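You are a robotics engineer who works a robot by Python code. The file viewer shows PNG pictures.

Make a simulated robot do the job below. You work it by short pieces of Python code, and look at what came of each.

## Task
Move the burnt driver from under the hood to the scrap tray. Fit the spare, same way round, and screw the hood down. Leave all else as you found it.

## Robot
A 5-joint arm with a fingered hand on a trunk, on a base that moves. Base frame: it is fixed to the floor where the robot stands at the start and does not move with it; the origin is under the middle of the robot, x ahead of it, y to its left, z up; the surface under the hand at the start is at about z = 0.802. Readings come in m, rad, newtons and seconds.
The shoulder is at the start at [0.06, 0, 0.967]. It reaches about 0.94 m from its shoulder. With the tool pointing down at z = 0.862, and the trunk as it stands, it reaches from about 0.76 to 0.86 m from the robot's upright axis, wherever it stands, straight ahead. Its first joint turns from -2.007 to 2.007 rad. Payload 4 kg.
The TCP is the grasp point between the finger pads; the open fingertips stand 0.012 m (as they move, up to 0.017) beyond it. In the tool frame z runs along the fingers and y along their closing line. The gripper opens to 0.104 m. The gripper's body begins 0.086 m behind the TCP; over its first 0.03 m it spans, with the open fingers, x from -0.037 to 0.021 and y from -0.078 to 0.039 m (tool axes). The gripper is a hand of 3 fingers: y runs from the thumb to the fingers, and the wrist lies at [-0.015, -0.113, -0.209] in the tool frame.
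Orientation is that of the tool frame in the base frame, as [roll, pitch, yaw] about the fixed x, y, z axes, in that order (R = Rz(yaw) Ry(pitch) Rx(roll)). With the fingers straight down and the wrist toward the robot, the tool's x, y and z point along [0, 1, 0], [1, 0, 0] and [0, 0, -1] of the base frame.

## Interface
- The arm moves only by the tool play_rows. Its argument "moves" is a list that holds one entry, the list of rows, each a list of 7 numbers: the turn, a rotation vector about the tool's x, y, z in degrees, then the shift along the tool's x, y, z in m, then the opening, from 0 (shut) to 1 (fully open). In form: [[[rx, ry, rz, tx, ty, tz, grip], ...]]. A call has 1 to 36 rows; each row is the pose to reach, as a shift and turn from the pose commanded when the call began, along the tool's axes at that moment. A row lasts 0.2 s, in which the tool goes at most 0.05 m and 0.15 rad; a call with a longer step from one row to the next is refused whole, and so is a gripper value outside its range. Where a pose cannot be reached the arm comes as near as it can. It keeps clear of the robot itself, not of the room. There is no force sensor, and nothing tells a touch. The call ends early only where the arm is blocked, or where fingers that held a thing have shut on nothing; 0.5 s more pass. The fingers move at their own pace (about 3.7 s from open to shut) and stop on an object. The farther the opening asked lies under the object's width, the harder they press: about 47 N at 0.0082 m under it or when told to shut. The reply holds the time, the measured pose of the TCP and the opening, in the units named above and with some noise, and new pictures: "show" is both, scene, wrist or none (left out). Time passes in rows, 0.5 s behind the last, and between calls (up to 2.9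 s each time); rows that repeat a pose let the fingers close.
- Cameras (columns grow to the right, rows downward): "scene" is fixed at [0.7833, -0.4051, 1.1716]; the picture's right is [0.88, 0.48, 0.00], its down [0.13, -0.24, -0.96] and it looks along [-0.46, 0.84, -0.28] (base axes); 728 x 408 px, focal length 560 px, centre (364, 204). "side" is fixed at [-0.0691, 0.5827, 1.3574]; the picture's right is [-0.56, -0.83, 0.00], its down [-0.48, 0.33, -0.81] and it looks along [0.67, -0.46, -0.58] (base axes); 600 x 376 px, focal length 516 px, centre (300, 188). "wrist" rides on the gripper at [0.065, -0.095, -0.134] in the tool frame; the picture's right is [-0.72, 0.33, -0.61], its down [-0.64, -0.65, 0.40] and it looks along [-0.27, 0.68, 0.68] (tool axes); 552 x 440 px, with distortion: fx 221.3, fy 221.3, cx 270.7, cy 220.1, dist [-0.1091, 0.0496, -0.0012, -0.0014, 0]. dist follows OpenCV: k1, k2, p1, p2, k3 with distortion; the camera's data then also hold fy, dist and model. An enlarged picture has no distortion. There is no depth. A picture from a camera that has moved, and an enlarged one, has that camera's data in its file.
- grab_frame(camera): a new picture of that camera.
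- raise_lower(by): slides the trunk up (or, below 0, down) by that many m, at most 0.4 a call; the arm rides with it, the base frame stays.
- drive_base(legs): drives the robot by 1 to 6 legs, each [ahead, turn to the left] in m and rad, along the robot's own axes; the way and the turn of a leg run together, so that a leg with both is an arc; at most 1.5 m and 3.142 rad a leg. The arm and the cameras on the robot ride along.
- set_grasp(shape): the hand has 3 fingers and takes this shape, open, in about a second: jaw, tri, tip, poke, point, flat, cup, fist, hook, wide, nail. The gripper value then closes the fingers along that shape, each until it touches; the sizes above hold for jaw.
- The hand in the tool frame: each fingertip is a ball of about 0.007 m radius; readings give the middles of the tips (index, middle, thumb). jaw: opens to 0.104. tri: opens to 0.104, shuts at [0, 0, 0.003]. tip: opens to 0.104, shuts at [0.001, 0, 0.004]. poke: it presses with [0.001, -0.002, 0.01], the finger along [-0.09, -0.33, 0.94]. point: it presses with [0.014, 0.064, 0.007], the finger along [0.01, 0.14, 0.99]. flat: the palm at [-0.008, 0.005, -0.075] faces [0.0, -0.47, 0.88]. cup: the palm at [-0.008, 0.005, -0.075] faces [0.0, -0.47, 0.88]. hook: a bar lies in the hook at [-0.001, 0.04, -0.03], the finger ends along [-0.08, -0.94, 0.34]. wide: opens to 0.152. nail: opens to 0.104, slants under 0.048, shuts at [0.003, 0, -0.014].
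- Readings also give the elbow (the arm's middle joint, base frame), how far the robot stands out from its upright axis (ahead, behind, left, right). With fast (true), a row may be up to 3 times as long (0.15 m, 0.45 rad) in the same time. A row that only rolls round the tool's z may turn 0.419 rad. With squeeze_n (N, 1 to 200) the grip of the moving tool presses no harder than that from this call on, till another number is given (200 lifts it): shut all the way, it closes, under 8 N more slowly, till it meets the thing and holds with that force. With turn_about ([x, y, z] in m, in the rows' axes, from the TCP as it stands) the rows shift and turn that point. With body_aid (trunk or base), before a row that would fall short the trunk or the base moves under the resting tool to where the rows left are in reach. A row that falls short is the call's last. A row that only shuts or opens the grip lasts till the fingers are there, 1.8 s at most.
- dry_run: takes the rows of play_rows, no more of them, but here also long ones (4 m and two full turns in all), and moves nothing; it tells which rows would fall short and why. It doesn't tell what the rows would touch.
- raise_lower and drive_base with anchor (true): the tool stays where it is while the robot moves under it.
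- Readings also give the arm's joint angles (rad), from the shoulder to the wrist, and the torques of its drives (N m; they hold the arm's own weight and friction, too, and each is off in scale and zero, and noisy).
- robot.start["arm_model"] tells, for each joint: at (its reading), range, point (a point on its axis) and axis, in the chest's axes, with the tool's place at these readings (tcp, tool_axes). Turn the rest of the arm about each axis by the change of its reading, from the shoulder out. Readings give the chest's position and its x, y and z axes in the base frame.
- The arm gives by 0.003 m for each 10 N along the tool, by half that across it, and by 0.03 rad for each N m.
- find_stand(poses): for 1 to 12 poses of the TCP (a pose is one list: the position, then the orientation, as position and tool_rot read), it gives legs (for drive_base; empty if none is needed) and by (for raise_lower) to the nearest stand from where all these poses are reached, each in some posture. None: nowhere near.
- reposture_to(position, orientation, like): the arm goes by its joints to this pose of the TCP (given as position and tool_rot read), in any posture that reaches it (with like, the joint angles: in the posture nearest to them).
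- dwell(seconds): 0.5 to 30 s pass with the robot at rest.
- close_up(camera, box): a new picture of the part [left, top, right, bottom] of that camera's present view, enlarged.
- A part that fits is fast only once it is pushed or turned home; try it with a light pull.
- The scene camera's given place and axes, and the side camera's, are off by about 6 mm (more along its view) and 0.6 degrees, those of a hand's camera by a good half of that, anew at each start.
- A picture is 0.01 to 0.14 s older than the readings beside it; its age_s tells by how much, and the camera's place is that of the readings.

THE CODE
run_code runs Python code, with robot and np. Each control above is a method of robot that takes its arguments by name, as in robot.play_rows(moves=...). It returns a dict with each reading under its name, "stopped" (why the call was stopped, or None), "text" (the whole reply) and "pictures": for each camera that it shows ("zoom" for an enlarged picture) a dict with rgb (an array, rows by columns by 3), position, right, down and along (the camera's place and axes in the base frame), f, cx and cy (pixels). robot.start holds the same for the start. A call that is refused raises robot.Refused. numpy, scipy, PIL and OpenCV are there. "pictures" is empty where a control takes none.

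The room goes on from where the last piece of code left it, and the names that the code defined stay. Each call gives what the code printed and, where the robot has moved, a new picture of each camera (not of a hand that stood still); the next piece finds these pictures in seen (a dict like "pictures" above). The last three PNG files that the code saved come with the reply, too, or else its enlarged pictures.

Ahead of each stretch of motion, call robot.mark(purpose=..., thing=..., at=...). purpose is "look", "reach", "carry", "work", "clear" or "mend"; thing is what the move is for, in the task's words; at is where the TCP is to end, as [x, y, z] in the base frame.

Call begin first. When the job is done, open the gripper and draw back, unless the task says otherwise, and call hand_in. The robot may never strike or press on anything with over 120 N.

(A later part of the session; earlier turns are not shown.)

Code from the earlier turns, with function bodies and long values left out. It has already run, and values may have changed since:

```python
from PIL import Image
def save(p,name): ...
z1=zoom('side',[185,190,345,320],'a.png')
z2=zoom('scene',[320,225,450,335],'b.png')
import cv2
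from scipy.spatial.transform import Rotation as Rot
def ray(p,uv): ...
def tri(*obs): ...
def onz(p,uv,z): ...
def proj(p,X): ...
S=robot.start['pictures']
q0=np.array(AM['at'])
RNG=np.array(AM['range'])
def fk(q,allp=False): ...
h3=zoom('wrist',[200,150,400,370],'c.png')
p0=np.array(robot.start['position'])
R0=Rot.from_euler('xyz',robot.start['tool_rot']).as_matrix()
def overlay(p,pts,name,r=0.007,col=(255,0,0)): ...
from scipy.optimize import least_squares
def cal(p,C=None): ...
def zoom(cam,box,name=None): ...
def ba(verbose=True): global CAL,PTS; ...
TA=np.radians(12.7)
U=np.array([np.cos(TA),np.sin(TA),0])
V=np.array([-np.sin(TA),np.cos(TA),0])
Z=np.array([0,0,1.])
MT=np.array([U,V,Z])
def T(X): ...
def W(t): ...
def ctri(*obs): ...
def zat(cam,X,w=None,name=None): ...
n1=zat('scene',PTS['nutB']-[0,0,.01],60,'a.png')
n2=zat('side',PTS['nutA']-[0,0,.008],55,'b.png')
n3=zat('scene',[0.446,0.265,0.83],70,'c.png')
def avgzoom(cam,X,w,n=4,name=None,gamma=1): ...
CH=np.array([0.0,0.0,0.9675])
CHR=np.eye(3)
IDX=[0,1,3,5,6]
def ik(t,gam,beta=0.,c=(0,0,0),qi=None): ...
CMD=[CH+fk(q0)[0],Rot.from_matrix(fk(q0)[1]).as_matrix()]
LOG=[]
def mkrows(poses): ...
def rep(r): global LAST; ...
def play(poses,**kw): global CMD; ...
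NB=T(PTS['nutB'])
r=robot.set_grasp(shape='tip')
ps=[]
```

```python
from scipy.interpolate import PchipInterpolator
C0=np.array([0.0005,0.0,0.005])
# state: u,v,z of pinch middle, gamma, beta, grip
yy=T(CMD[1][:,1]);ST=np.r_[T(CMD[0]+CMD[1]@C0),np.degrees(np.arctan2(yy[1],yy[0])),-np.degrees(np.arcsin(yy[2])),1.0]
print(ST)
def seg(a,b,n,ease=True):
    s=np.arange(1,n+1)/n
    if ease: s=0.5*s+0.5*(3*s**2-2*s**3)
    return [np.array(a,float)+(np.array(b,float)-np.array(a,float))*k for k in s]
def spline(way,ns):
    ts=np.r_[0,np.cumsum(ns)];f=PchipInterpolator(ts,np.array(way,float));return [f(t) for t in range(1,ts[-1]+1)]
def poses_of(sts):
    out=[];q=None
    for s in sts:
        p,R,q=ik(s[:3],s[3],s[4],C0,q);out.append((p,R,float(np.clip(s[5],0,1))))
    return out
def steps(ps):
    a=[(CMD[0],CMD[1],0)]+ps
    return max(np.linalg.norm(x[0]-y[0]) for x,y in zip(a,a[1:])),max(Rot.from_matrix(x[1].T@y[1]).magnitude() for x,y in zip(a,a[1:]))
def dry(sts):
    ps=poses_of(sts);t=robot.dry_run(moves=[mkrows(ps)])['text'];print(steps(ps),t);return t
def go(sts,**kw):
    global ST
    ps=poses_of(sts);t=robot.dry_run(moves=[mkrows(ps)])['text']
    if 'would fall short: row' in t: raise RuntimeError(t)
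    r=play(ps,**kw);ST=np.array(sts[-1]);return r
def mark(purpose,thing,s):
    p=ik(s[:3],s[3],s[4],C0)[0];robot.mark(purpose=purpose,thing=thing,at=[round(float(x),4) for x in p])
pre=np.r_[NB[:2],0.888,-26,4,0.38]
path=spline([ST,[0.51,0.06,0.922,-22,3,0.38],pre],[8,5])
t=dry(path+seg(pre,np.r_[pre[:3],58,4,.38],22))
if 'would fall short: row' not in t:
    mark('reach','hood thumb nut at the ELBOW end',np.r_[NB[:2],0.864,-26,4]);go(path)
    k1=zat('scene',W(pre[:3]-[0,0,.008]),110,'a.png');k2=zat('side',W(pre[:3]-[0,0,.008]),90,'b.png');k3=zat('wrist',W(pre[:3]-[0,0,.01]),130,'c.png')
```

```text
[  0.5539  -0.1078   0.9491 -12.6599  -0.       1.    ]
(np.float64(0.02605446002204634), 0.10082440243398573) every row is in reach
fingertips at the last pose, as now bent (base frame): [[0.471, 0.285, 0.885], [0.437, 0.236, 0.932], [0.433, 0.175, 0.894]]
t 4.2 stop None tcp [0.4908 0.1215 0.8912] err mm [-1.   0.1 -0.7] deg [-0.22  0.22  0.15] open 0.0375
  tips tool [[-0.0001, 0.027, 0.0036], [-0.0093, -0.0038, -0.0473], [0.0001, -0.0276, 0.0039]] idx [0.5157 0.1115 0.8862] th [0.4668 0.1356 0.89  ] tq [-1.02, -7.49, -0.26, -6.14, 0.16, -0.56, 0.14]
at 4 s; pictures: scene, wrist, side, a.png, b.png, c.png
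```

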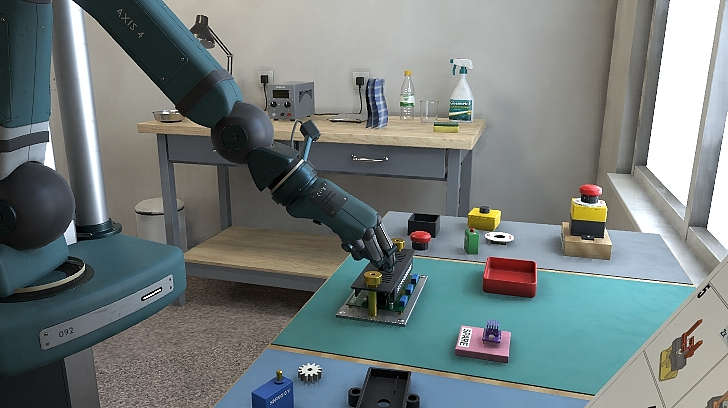

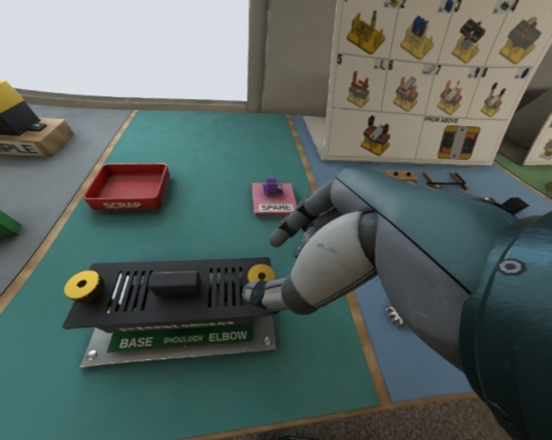

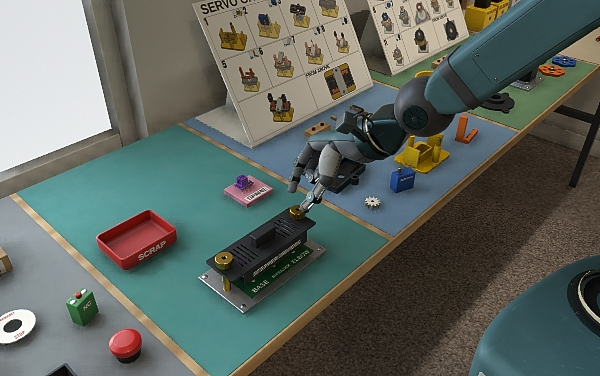

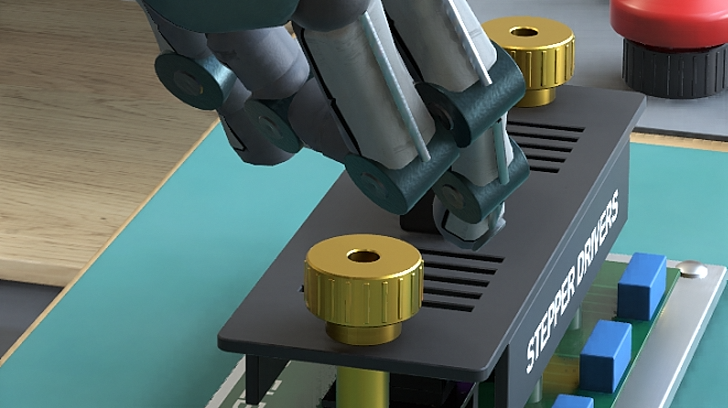

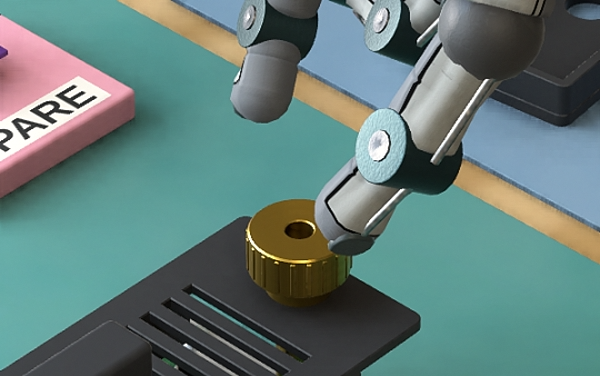

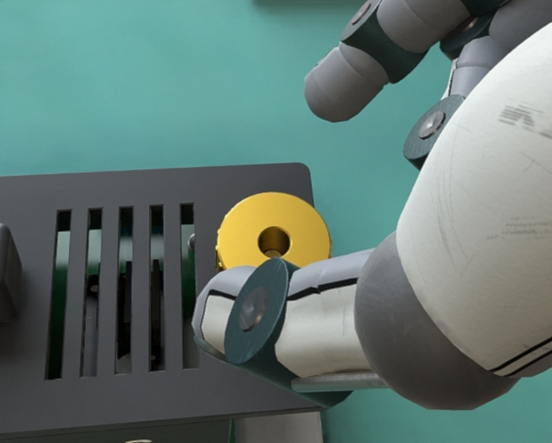

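```python
def tipsW(r=None):
    r=r or LAST;p=np.array(r['position']);R=Rot.from_euler('xyz',r['tool_rot']).as_matrix();return np.array(r['fingertips'])@R.T+p
def ov(p,pts,rs,cols=None):
    q=cal(p);im=np.ascontiguousarray(np.asarray(p['rgb']).astype(np.uint8)).copy()
    for i,(X,r) in enumerate(zip(pts,rs)):
        uv=proj(q,X);d=(np.array(X)-q['position'])@q['along']
        cv2.circle(im,(int(round(uv[0]*16)),int(round(uv[1]*16))),max(int(16*r*q['f']/d),16),(255,0,0) if cols is None else cols[i],1,cv2.LINE_AA,4)
    return im
def tile(ims,name):
    H=max(i.shape[0] for i in ims);Image.fromarray(np.hstack([np.pad(np.asarray(i).astype(np.uint8),((0,H-i.shape[0]),(0,0),(0,0))) for i in ims])).save(name)
tp1=tipsW()
tile([ov(k,[tp1[0],tp1[2],PTS['nutB']],[.007,.007,.0003]) for k in(k1,k2,k3)],'a.png')
for k in (k1,k2,k3): print(proj(cal(k),[tp1[0],tp1[2],PTS['nutB']]).round(1).tolist(),k['f'])
k4=zoom('wrist',[55,250,205,370],'b.png');k5=zoom('wrist',[235,165,315,229],'c.png')
print(proj(cal(k4),PTS['nutA']),proj(cal(k5),[PTS[n] for n in('pot','lab1','lab2','lab3','lab4')]))
```

```text
[[456.0, 211.0], [258.4, 126.8], [363.1, 255.6]] 3706.3
[[266.7, 103.0], [351.7, 223.4], [300.0, 227.8]] 3443.5
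[[330.2, 97.2], [229.3, 325.2], [273.8, 236.7]] 910.7
[ 92.767  124.3462] [[306.5693 145.574 ]
 [165.9366 311.3349]
 [161.685  266.852 ]
 [400.7162 307.1758]
 [389.7476 263.3834]]
at 4 s; pictures: a.png, b.png, c.png
```

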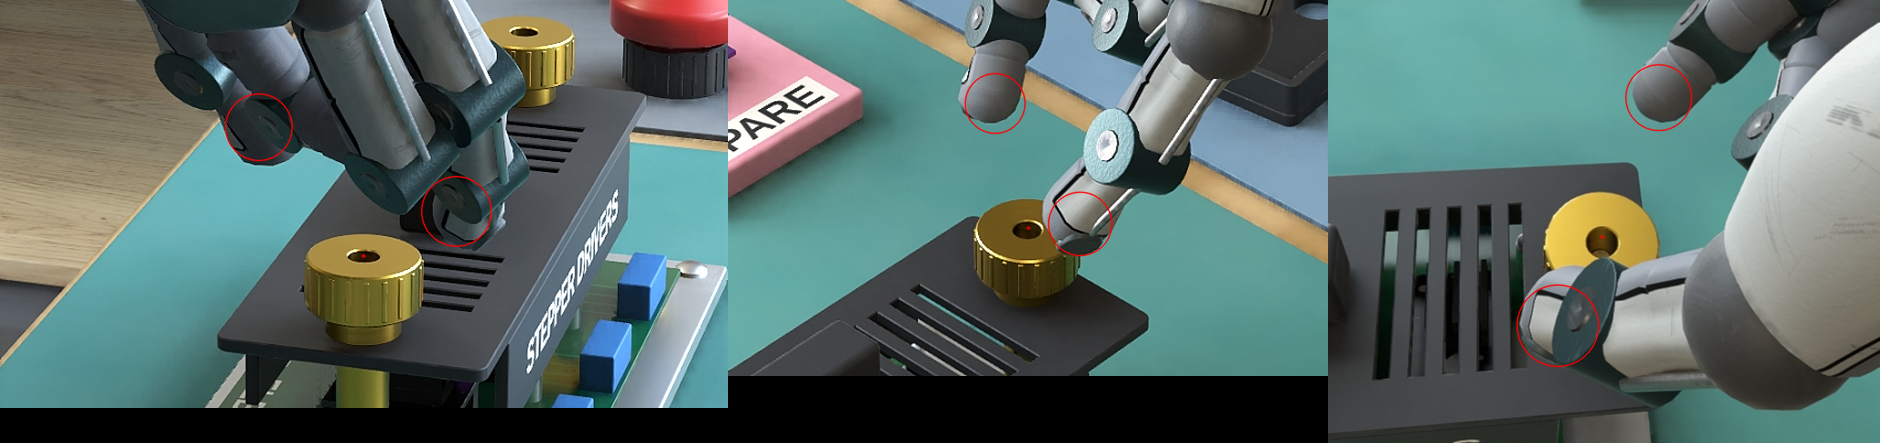

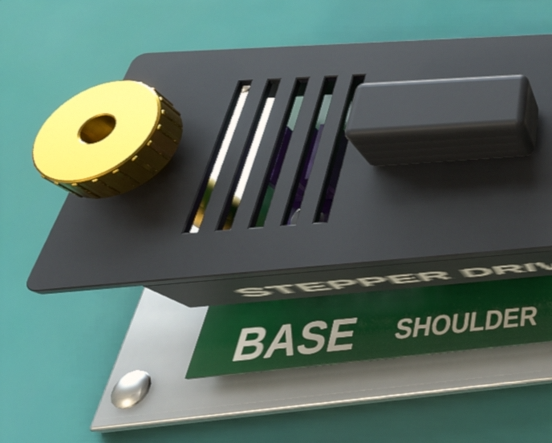

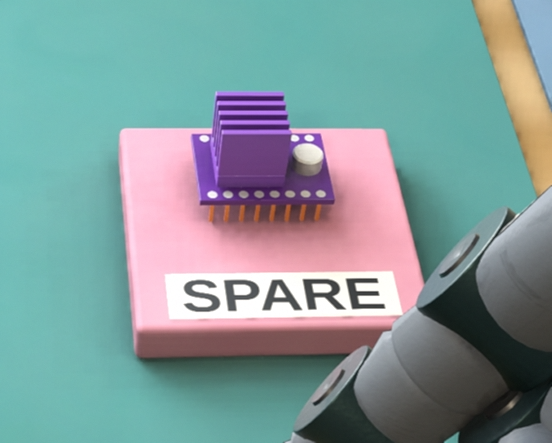

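```python
C0=np.array([0.0,-0.0003,0.0038])
ST[:3]=T(CMD[0]+CMD[1]@C0)
gB=np.r_[NB[:2],0.8642,-26,3,0.33]
r=go(seg(ST,gB,4)+[np.r_[gB[:5],0.15]]*2,squeeze_n=15)
def look(t,ws=(90,75,110),name='a.png'):
    global K1,K2,K3
    X=W(t);K1=zat('scene',X,ws[0]);K2=zat('side',X,ws[1]);K3=zat('wrist',X,ws[2])
    tile([k['rgb'] for k in(K1,K2,K3)],name)
look(gB[:3])
```

```text
t 7.1 stop None tcp [0.4921 0.124  0.8662] err mm [-0.4  1.8 -1.1] deg [ 0.04  0.09 -0.02] open 0.0195
  tips tool [[0.0, 0.0132, 0.0039], [-0.0091, -0.0034, -0.0538], [0.0, -0.0193, 0.002]] idx [0.5048 0.1203 0.8623] th [0.4752 0.1336 0.8656] tq [-0.57, -8.7, 0.12, -5.38, 0.11, -0.68, 0.14]
at 7 s; pictures: scene, wrist, side, a.png
```

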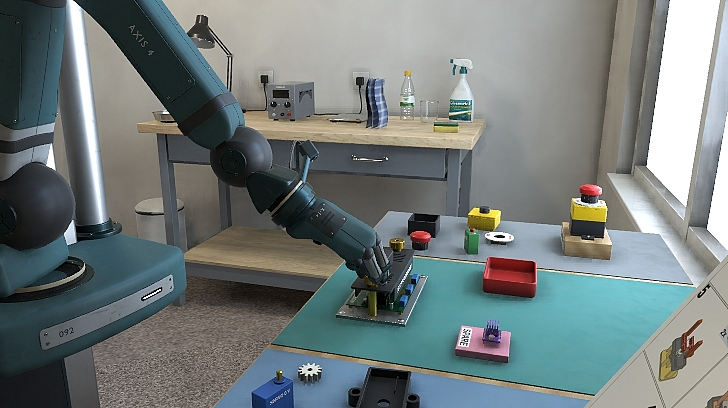

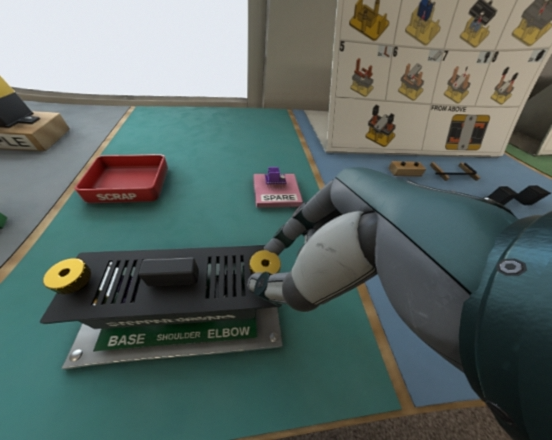

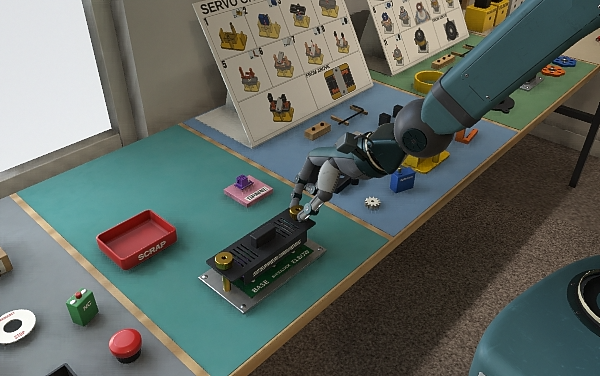

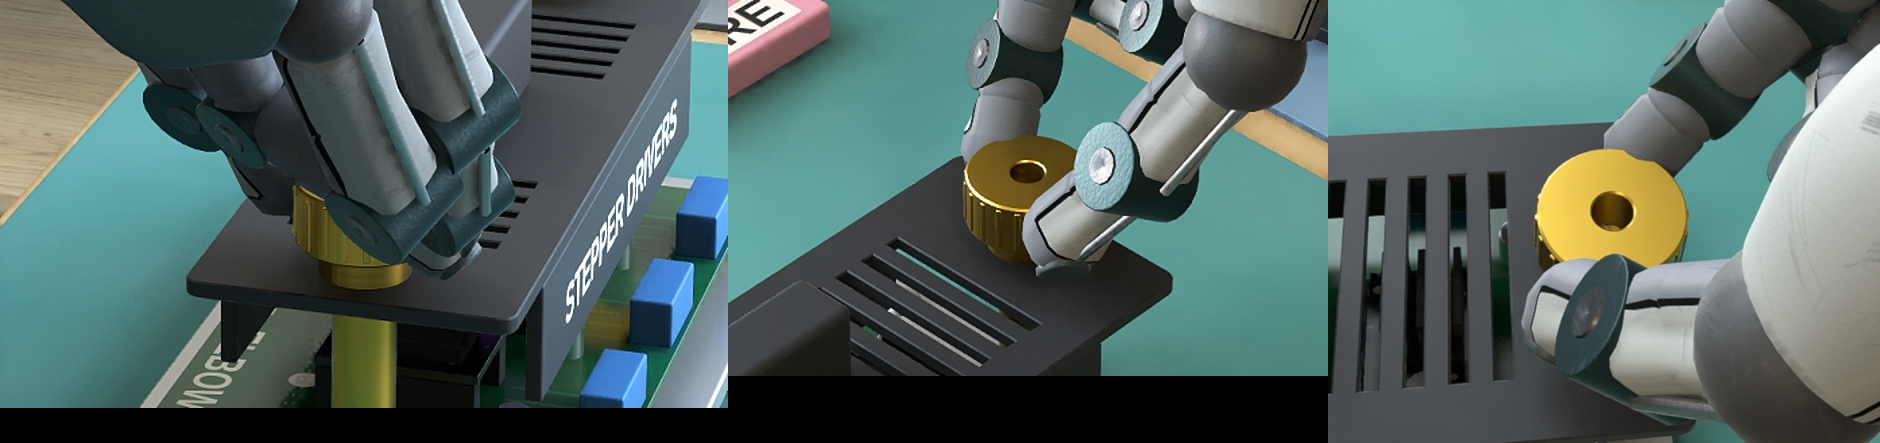

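```python
def pose(r=None):
    r=r or LAST;return np.array(r['position']),Rot.from_euler('xyz',r['tool_rot']).as_matrix()
tp=tipsW()
tile([ov(k,[tp[0],tp[2],PTS['nutB']],[.007,.007,.0003]) for k in(K1,K2,K3)],'a.png')
X=onz(cal(K3),(1612-1328,211),0.8686);p,R=pose();print(T(X),R.T@(X-[0,0,.0044]-p))
print(T(onz(cal(K2),(1028-728,172),0.8686)))
print(R.T@(K3['position']-p),R.T@K3['along'],R.T@K3['right'])
print(R0.T@(h3['position']-p0),R0.T@h3['along'],R0.T@h3['right'])
print(LAST['text'])
q=np.array(LAST['joint angles']);pf,Rf=fk(q);print(T(pf+CH),T(CMD[0]),ik(ST[:3],ST[3],ST[4],C0)[2])
```

```text
[0.4915 0.1236 0.8686] [-0.0017 -0.0002  0.0013]
[0.4926 0.1248 0.8686]
[ 0.0641 -0.0945 -0.135 ] [-0.2684  0.6836  0.6788] [-0.7186  0.3272 -0.6137]
[ 0.0649 -0.0965 -0.1328] [-0.2673  0.6846  0.6781] [-0.7188  0.327  -0.6135]
time: 7.1
position: [0.4528, 0.2292, 0.8662]
tool_rot: [-3.076, -0.603, 1.301]
opening: 0.0195
shape: tip
fingertips: [[0.0, 0.0132, 0.0039], [-0.0091, -0.0034, -0.0538], [0.0, -0.0193, 0.002]]
joint angles: [-0.443, 0.049, 0.0, 2.477, 0.0, -0.194, 0.897]
joint torques: [-0.57, -8.7, 0.12, -5.38, 0.11, -0.68, 0.14]
elbow: [0.109, 0.0218, 1.3036]
joints allow a turn about the tool's z of: [0.0, 0.0]
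trunk travel left (down, up): [-0.48, 0.51]
robot x, y, heading: [0.0027, -0.0018, 0.006]
stands out: [0.493, 0.286, 0.326, 0.326]
chest position: [0.0005, 0.0002, 0.9678]
chest axes: [[1.0, 0.0, -0.0001], [0.0, 1.0, -0.0002], [0.0001, 0.0002, 1.0]]
[0.4919 0.1222 0.867 ] [0.4925 0.1222 0.8673] [-0.4428  0.0496  0.      2.4768  0.     -0.197   0.897 ]
at 7 s; pictures: a.png
```

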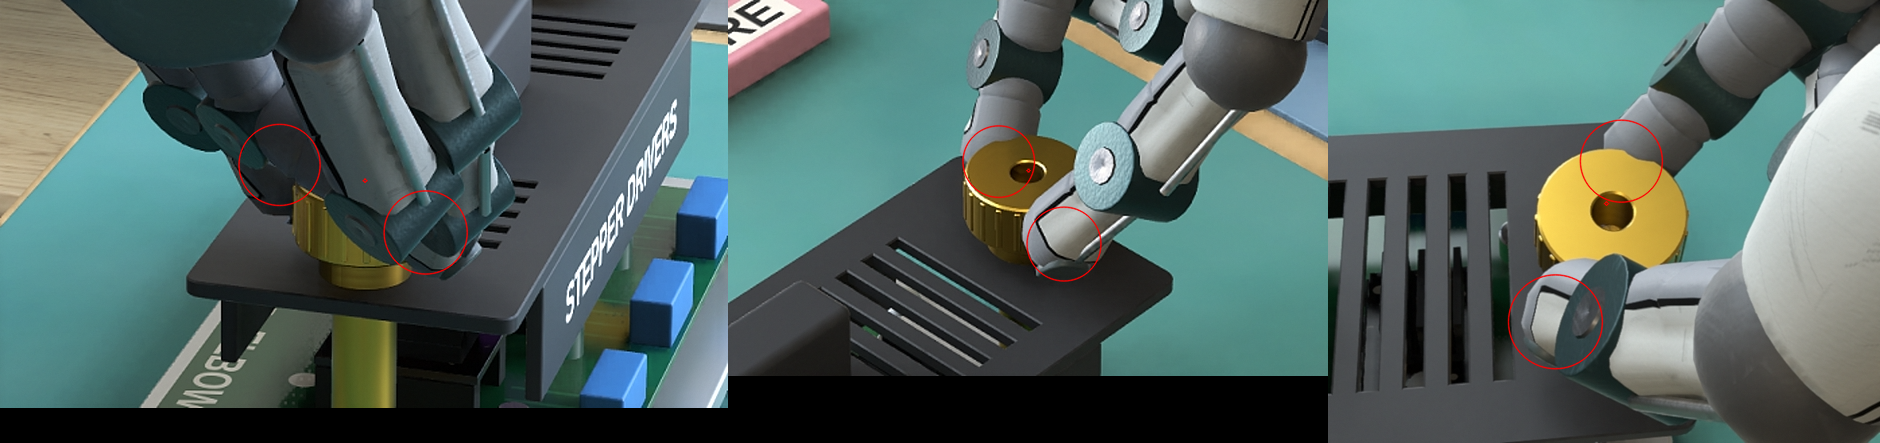

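```python
def stroke(a,g1,dz=0,grip=None,maxstep=0.14):
    b=np.array(a,float);b[3]=g1;b[2]+=dz
    if grip is not None: a=np.r_[a[:5],grip];b[5]=grip
    fine=[np.array(a,float)]+seg(a,b,24,False);ps=poses_of(fine)
    L=np.r_[0,np.cumsum([Rot.from_matrix(x[1].T@y[1]).magnitude() for x,y in zip(ps,ps[1:])])]
    n=max(2,int(np.ceil(L[-1]/maxstep+0.8)));w=np.ones(n);w[0]=w[-1]=0.6
    s=np.interp(np.cumsum(w)/w.sum()*L[-1],L,np.linspace(0,1,25))
    return [fine[0]+(b-fine[0])*k for k in s]
def jt(r=None):
    r=r or LAST;p,R=fk(np.array(r['joint angles']));return CH+CHR@p,CHR@R
st=stroke(ST,58,0.0003);print(len(st))
mark('work','hood thumb nut at the ELBOW end',st[-1])
r=go(st);print(T(jt()[0]-CMD[0])*1000)
look(ST[:3]);print([proj(cal(k),PTS['nutB']) for k in(K1,K2,K3)],[k['f'] for k in(K1,K2,K3)])
```

```text
15
t 10.5 stop None tcp [0.4927 0.1278 0.8693] err mm [1.2 1.9 1.7] deg [ 0.13 -0.17 -0.12] open 0.0185
  tips tool [[0.0006, 0.0134, 0.0043], [-0.0076, -0.0028, -0.0583], [0.001, -0.0182, 0.0025]] idx [0.5013 0.138  0.8647] th [0.4834 0.112  0.8676] tq [0.47, -8.54, -0.16, -5.17, 0.11, -0.24, -0.05]
[0.4975 0.364  0.1806]
[array([364.5356, 181.7707]), array([300.0328, 171.6881]), array([298.7233, 220.3164])] [4533.7, 4132.2, 1084.1]
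at 10 s; pictures: scene, wrist, side, a.png
```

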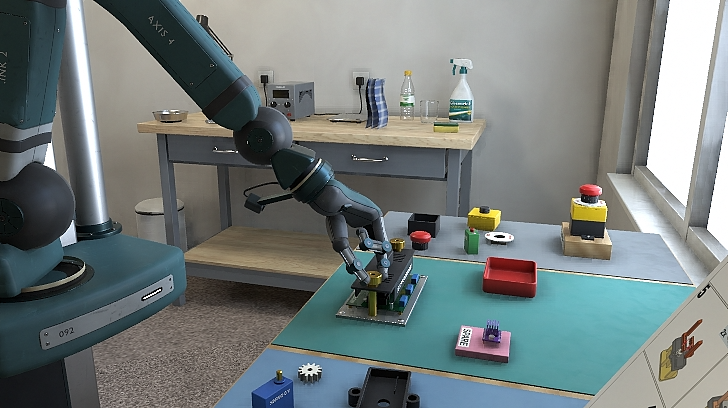

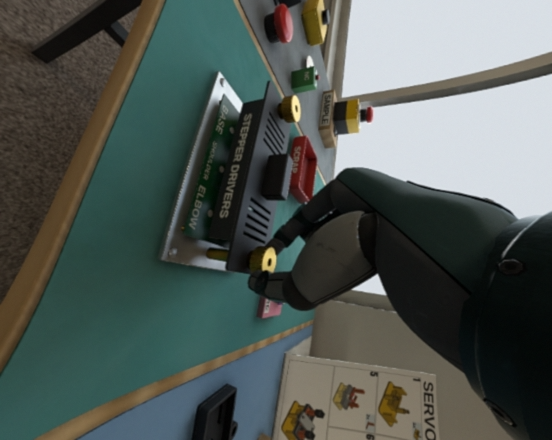

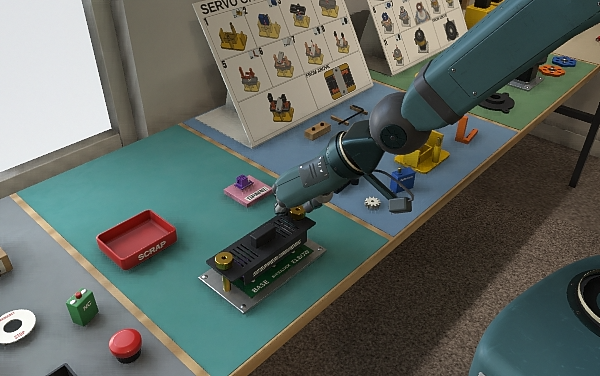

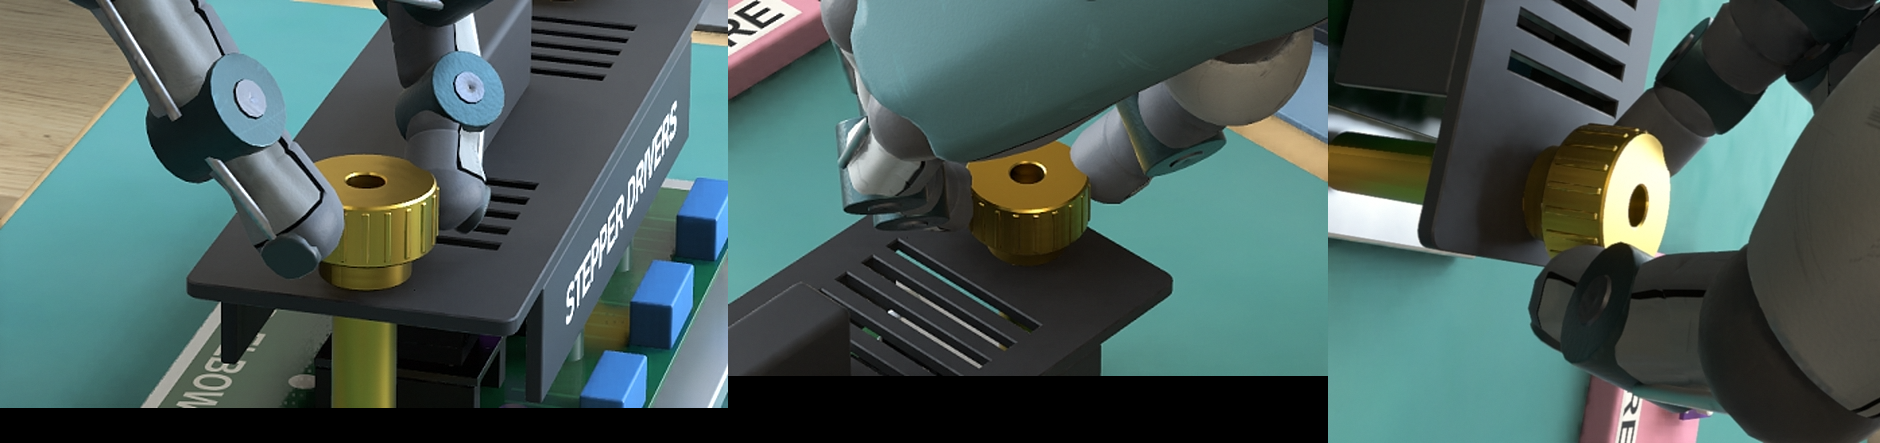

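```python
m1=zat('scene',PTS['nutB']-[0,0,.01],60)
a=np.asarray(n1['rgb'])[60:310,230:500];b=np.asarray(m1['rgb'])[60:310,230:500]
tile([cv2.resize(x,None,fx=3,fy=3,interpolation=cv2.INTER_CUBIC) for x in(a,b)],'a.png')
```

```text
at 10 s; pictures: a.png
```

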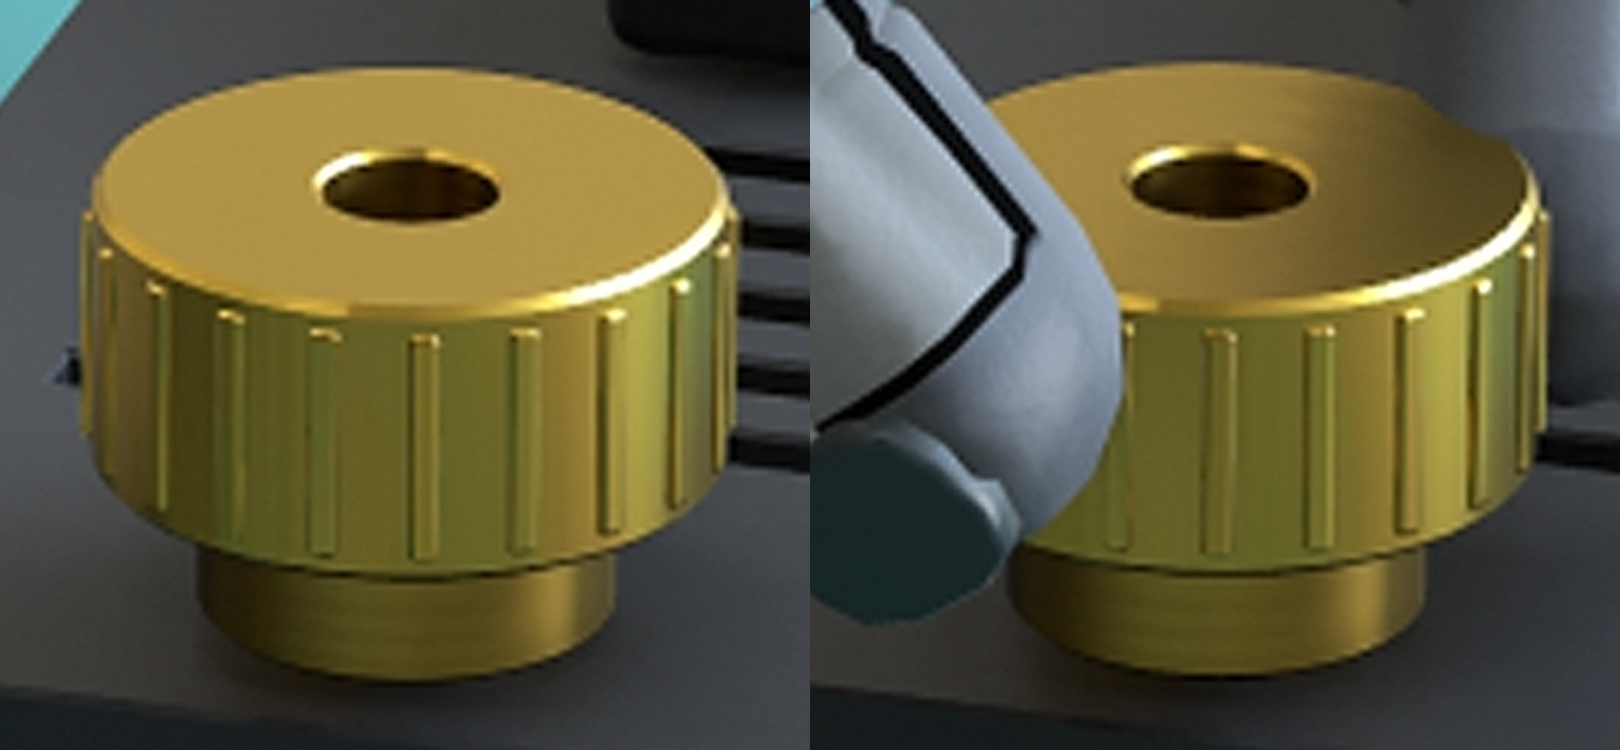

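```python
import time
def gray(p): return cv2.cvtColor(np.asarray(p['rgb']).astype(np.float32),cv2.COLOR_RGB2GRAY)
def track(ref,uv,cur,hw=(40,20),sw=(40,70)):
    g0,g1=gray(ref),gray(cur);x,y=int(round(uv[0])),int(round(uv[1]))
    t=g0[y-hw[1]:y+hw[1]+1,x-hw[0]:x+hw[0]+1];x0=max(0,x-hw[0]-sw[0]);y0=max(0,y-hw[1]-sw[1])
    m=cv2.matchTemplate(g1[y0:y+hw[1]+sw[1]+1,x0:x+hw[0]+sw[0]+1],t,cv2.TM_CCOEFF_NORMED)
    j,i=np.unravel_index(m.argmax(),m.shape)
    def sub(a,b,c): return 0.5*(a-c)/(a-2*b+c)
    di=sub(*m[j,i-1:i+2]) if 0<i<m.shape[1]-1 else 0;dj=sub(*m[j-1:j+2,i]) if 0<j<m.shape[0]-1 else 0
    return np.array([x0+i+di+hw[0]-x,y0+j+dj+hw[1]-y]),m.max()
NREF={'B':(n1,PTS['nutB'].copy())}
NREF['A']=(zat('scene',PTS['nutA']-[0,0,.01],60),PTS['nutA'].copy())
def rise(n):
    ref,X=NREF[n];cur=zat('scene',X-[0,0,.01],60);c=cal(ref);uv=proj(c,X)
    d,s=track(ref,uv,cur);k=(proj(c,X+[0,0,.001])-uv)[1];kx=(proj(c,X+0.001*c['right'])-uv)[0]
    print('  nut',n,'rise mm %.2f side mm %.2f match %.2f'%(d[1]/k,d[0]/kx,s));return d[1]/k,d[0]/kx,s,cur
rise('B')
def cycle(xy,z,g0,g1,dz,beta=3,sq=15,thing='',op=0.31,cl=0.15):
    a=ST.copy();a[5]=op
    back=stroke(a,g0,z-a[2])
    for i,s in enumerate(back):
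        k=(i+1)/len(back);s[:2]=a[:2]+(np.array(xy)-a[:2])*k;s[4]=a[4]+(beta-a[4])*k
    c=back[-1].copy();c[5]=cl
    fw=stroke(c,g1,dz)
    mark('work',thing,fw[-1])
    sts=[a]+back+[c]+fw
    if len(sts)<=36: return go(sts,squeeze_n=sq)
    go([a]+back+[c],squeeze_n=sq);return go(fw)
t0=time.time()
cycle(NB[:2],0.8640,-27,59,0.001,thing='hood thumb nut at the ELBOW end')
print(time.time()-t0)
o=rise('B');tile([cv2.resize(np.asarray(x['rgb'])[60:310,230:500],None,fx=3,fy=3,interpolation=cv2.INTER_CUBIC) for x in(m1,o[3])],'a.png')
```

```text
  nut B rise mm 0.18 side mm -0.04 match 0.94
t 19.2 stop None tcp [0.4937 0.126  0.868 ] err mm [ 2.3  0.1 -0.1] deg [-0.1  -0.21  0.08] open 0.0208
  tips tool [[0.0009, 0.0149, 0.003], [-0.0097, -0.0016, -0.0588], [-0.0009, -0.0169, 0.0011]] idx [0.5021 0.1381 0.8643] th [0.4862 0.1108 0.8685] tq [-1.86, -8.49, -0.14, -4.96, 0.11, -0.41, 0.15]
8.026991128921509
  nut B rise mm 0.41 side mm -0.01 match 0.92
at 19 s; pictures: scene, wrist, side, a.png
```

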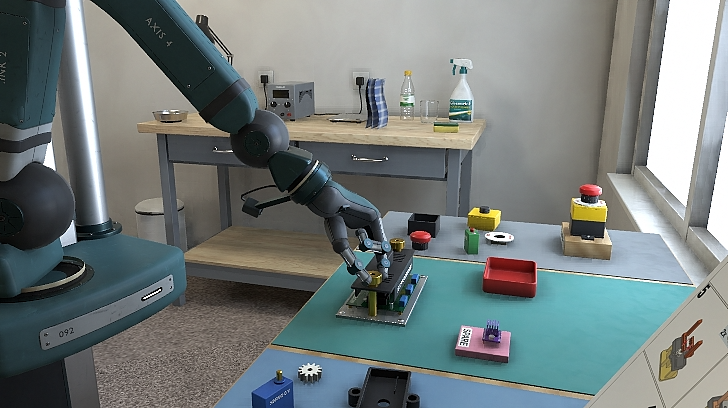

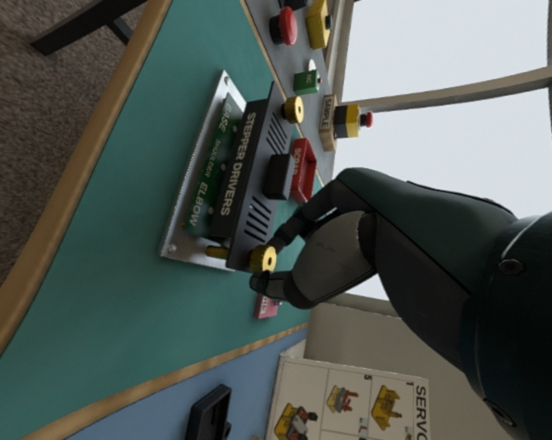

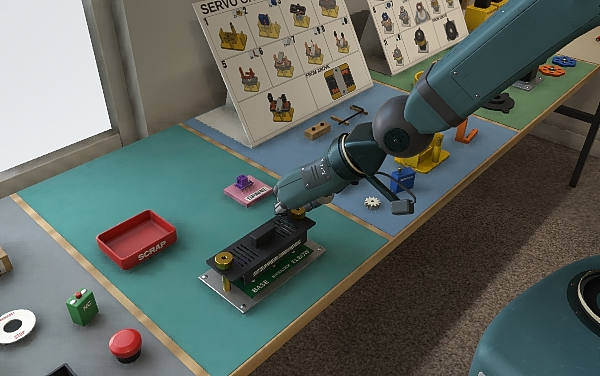

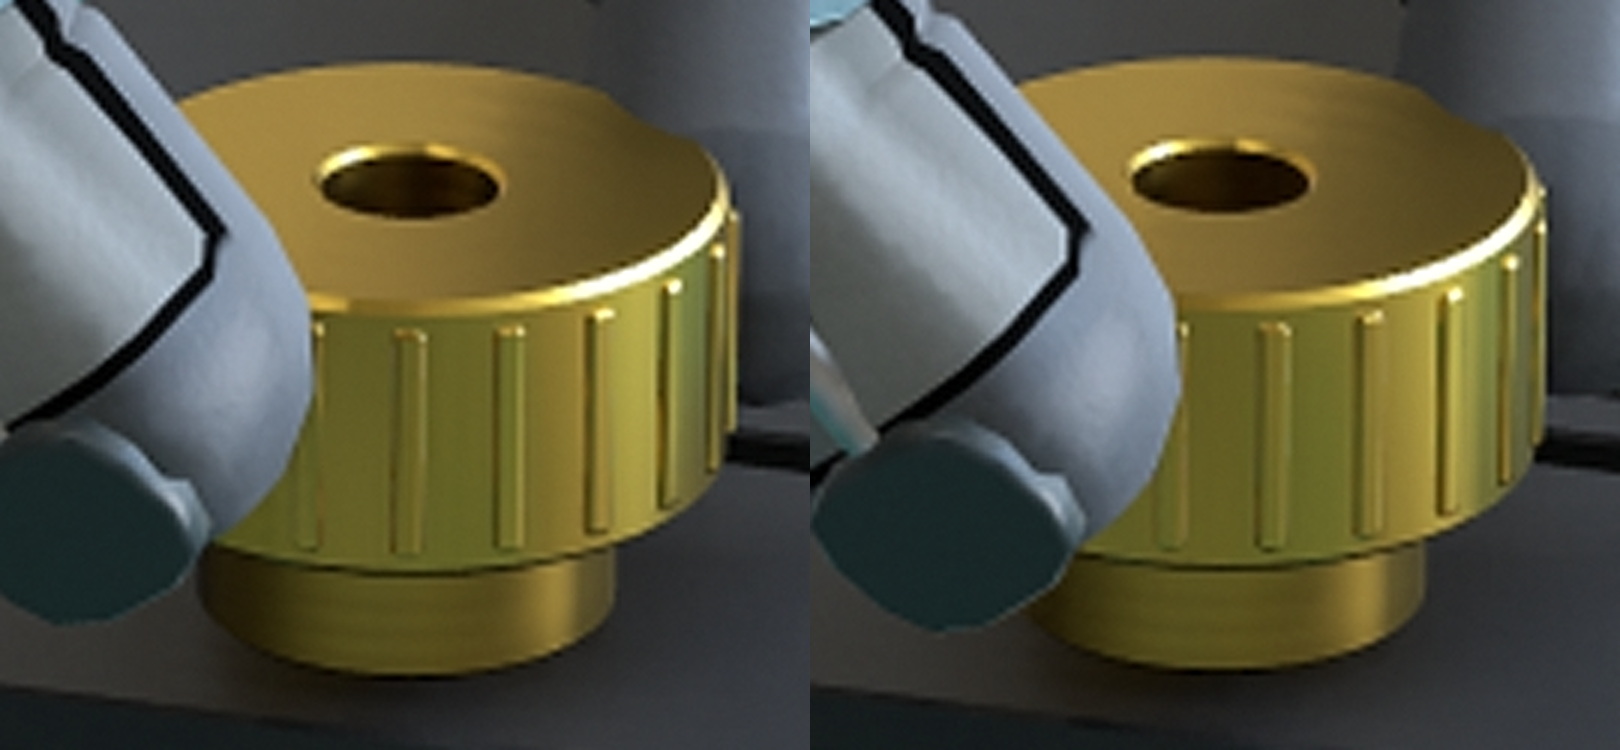

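```python
def rep(r):
    global LAST
    LAST=r;ft=np.array(r['fingertips']);p,R=jt(r)
    print('t',r['time'],'stop',r['stopped'],'jerr',(T(p-CMD[0])*1000).round(1),'rerr',(T(np.array(r['position'])-CMD[0])*1000).round(1),'open',r['opening'],'idx',ft[0],'th',ft[2],'tq',[r['joint torques'][i] for i in IDX])
    LOG.append((np.array(r['position'])-p,r))
hB=o[0]
for i in range(5):
    r=cycle(NB[:2],0.8638+hB/1000,-27,59,0.001,thing='hood thumb nut at the ELBOW end')
    o=rise('B');d=o[0]-hB;hB=o[0]
    if r['stopped'] or abs(d-0.23)>0.08 or abs(o[1])>0.15 or o[2]<0.8: break
look(ST[:3]);save(o[3],'b.png')
```

```text
t 28.0 stop None jerr [0.4 0.8 0.4] rerr [ 1.  -0.2 -0.3] open 0.0219 idx [0.0009 0.0149 0.003 ] th [ 0.     -0.017   0.0023] tq [-0.31, -9.53, -5.68, -0.58, 0.0]
  nut B rise mm 0.59 side mm -0.01 match 0.91
t 37.0 stop None jerr [-0.5  0.5 -0.5] rerr [ 0.7 -0.3 -0.6] open 0.0207 idx [0.0009 0.0149 0.003 ] th [-0.0001 -0.0168  0.0028] tq [0.16, -8.66, -6.47, -0.72, -0.01]
  nut B rise mm 0.83 side mm -0.00 match 0.92
t 46.0 stop None jerr [ 0.4 -0.3 -0. ] rerr [ 0.5 -0.3  0.1] open 0.0193 idx [0.0011 0.0155 0.0038] th [-0.0001 -0.0168  0.0028] tq [-2.22, -7.63, -4.04, -0.11, 0.27]
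  nut B rise mm 1.06 side mm 0.00 match 0.91
t 55.1 stop None jerr [-0.3  0.4 -0.5] rerr [-0.9  1.9 -0.3] open 0.0223 idx [0.0001 0.0165 0.0028] th [-0.0007 -0.017   0.0013] tq [-0.69, -8.15, -6.14, -0.5, 0.17]
  nut B rise mm 1.25 side mm -0.03 match 0.93
t 64.3 stop None jerr [ 0.8 -0.2  0.7] rerr [0.3 0.6 0.4] open 0.0183 idx [0.0003 0.0155 0.0042] th [-0.0001 -0.0173  0.0019] tq [-2.12, -8.37, -3.65, 0.31, 0.33]
  nut B rise mm 1.47 side mm -0.01 match 0.93
at 64 s; pictures: scene, wrist, side, a.png, b.png
```

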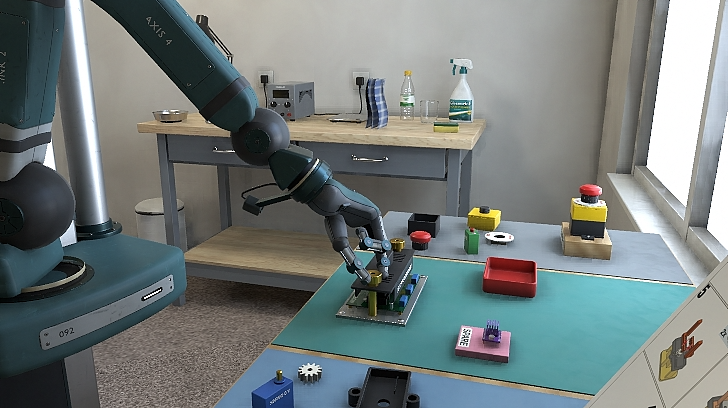

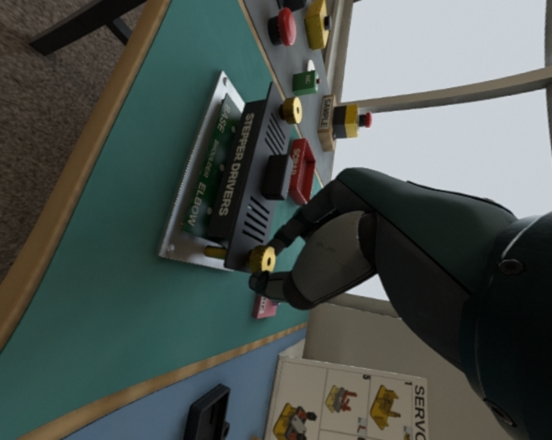

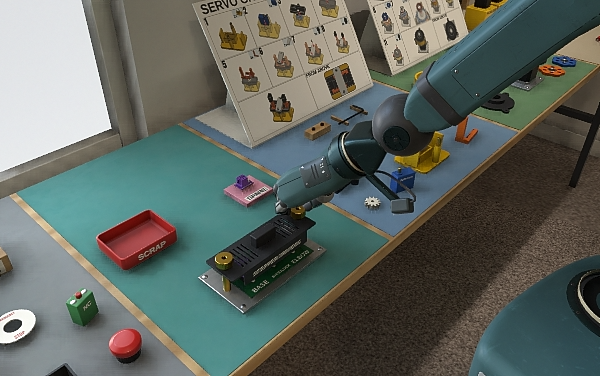

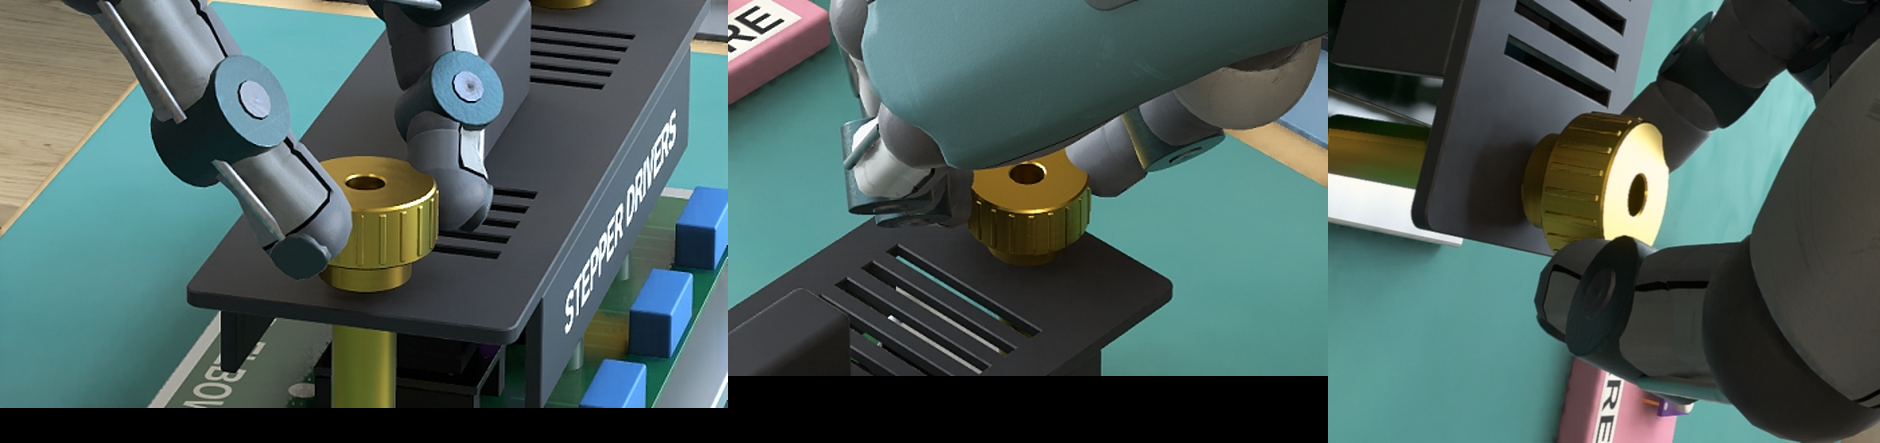

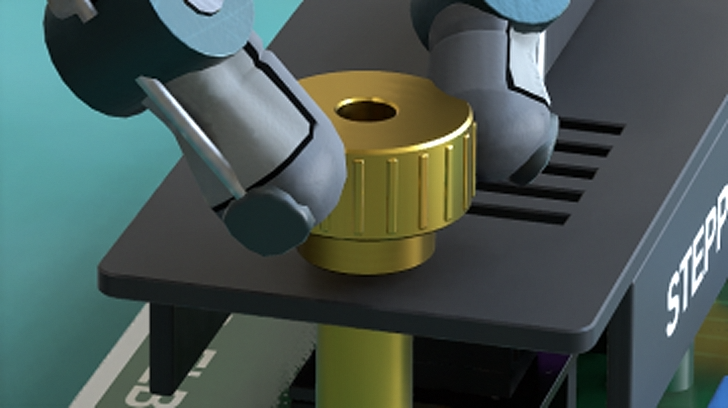

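```python
for i in range(8):
    r=cycle(NB[:2],0.8636+hB/1000,-27,60,0.001,beta=4,thing='hood thumb nut at the ELBOW end')
    o=rise('B');d=o[0]-hB;hB=o[0]
    if r['stopped'] or abs(d-0.23)>0.08 or abs(o[1])>0.15 or o[2]<0.8: break
look(ST[:3]);save(o[3],'b.png')
```

```text
t 73.4 stop None jerr [-0.2 -0.3 -0.4] rerr [ 0.8  0.3 -0.3] open 0.0189 idx [0.     0.0154 0.0044] th [ 0.0004 -0.0175  0.0029] tq [-0.92, -8.58, -6.06, -0.81, 0.03]
  nut B rise mm 1.68 side mm 0.01 match 0.91
t 82.4 stop None jerr [-0.2  0.6  0.3] rerr [ 0.7  0.7 -0.1] open 0.0192 idx [0.0002 0.0153 0.0044] th [ 0.0016 -0.0174  0.0032] tq [0.14, -8.94, -6.71, -0.6, -0.05]
  nut B rise mm 1.91 side mm 0.02 match 0.91
t 91.2 stop None jerr [-1.2  0.2 -0.2] rerr [ 0.4  0.5 -0.4] open 0.0191 idx [0.0006 0.0164 0.003 ] th [ 0.0016 -0.0174  0.0032] tq [0.17, -8.96, -6.02, -0.66, 0.0]
  nut B rise mm 2.16 side mm -0.00 match 0.90
t 100.3 stop None jerr [ 0.2 -0.3  0. ] rerr [ 1.3 -0.  -1.3] open 0.0208 idx [0.0006 0.0164 0.003 ] th [ 0.0001 -0.0168  0.003 ] tq [-1.35, -8.77, -5.55, -0.37, 0.25]
  nut B rise mm 2.39 side mm 0.04 match 0.91
t 109.1 stop None jerr [-0.   0.6  0.5] rerr [-1.1  0.9 -0.9] open 0.0201 idx [0.0002 0.0155 0.0037] th [ 0.001  -0.0167  0.0016] tq [-0.4, -8.25, -4.47, -0.06, 0.1]
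  nut B rise mm 2.58 side mm -0.03 match 0.88
t 117.9 stop None jerr [-0.3  0.6 -0.6] rerr [-1.   1.1 -1.1] open 0.0197 idx [0.0002 0.0155 0.0037] th [ 0.0007 -0.0177  0.0029] tq [-0.25, -8.92, -5.31, -0.38, -0.05]
  nut B rise mm 2.82 side mm -0.02 match 0.89
t 127.1 stop None jerr [1.1 0.1 1. ] rerr [1.2 1.  0.8] open 0.019 idx [-0.0001  0.0148  0.0038] th [ 0.001  -0.017   0.0012] tq [-2.04, -8.16, -3.43, 0.3, 0.33]
  nut B rise mm 3.04 side mm -0.01 match 0.92
t 135.9 stop None jerr [0.4 0.8 0.4] rerr [ 0.1 -1.  -0.7] open 0.02 idx [-0.0007  0.0159  0.0031] th [ 0.0004 -0.0172  0.0033] tq [-0.2, -8.42, -6.09, -0.62, 0.0]
  nut B rise mm 3.25 side mm 0.02 match 0.90
at 136 s; pictures: scene, wrist, side, a.png, b.png
```

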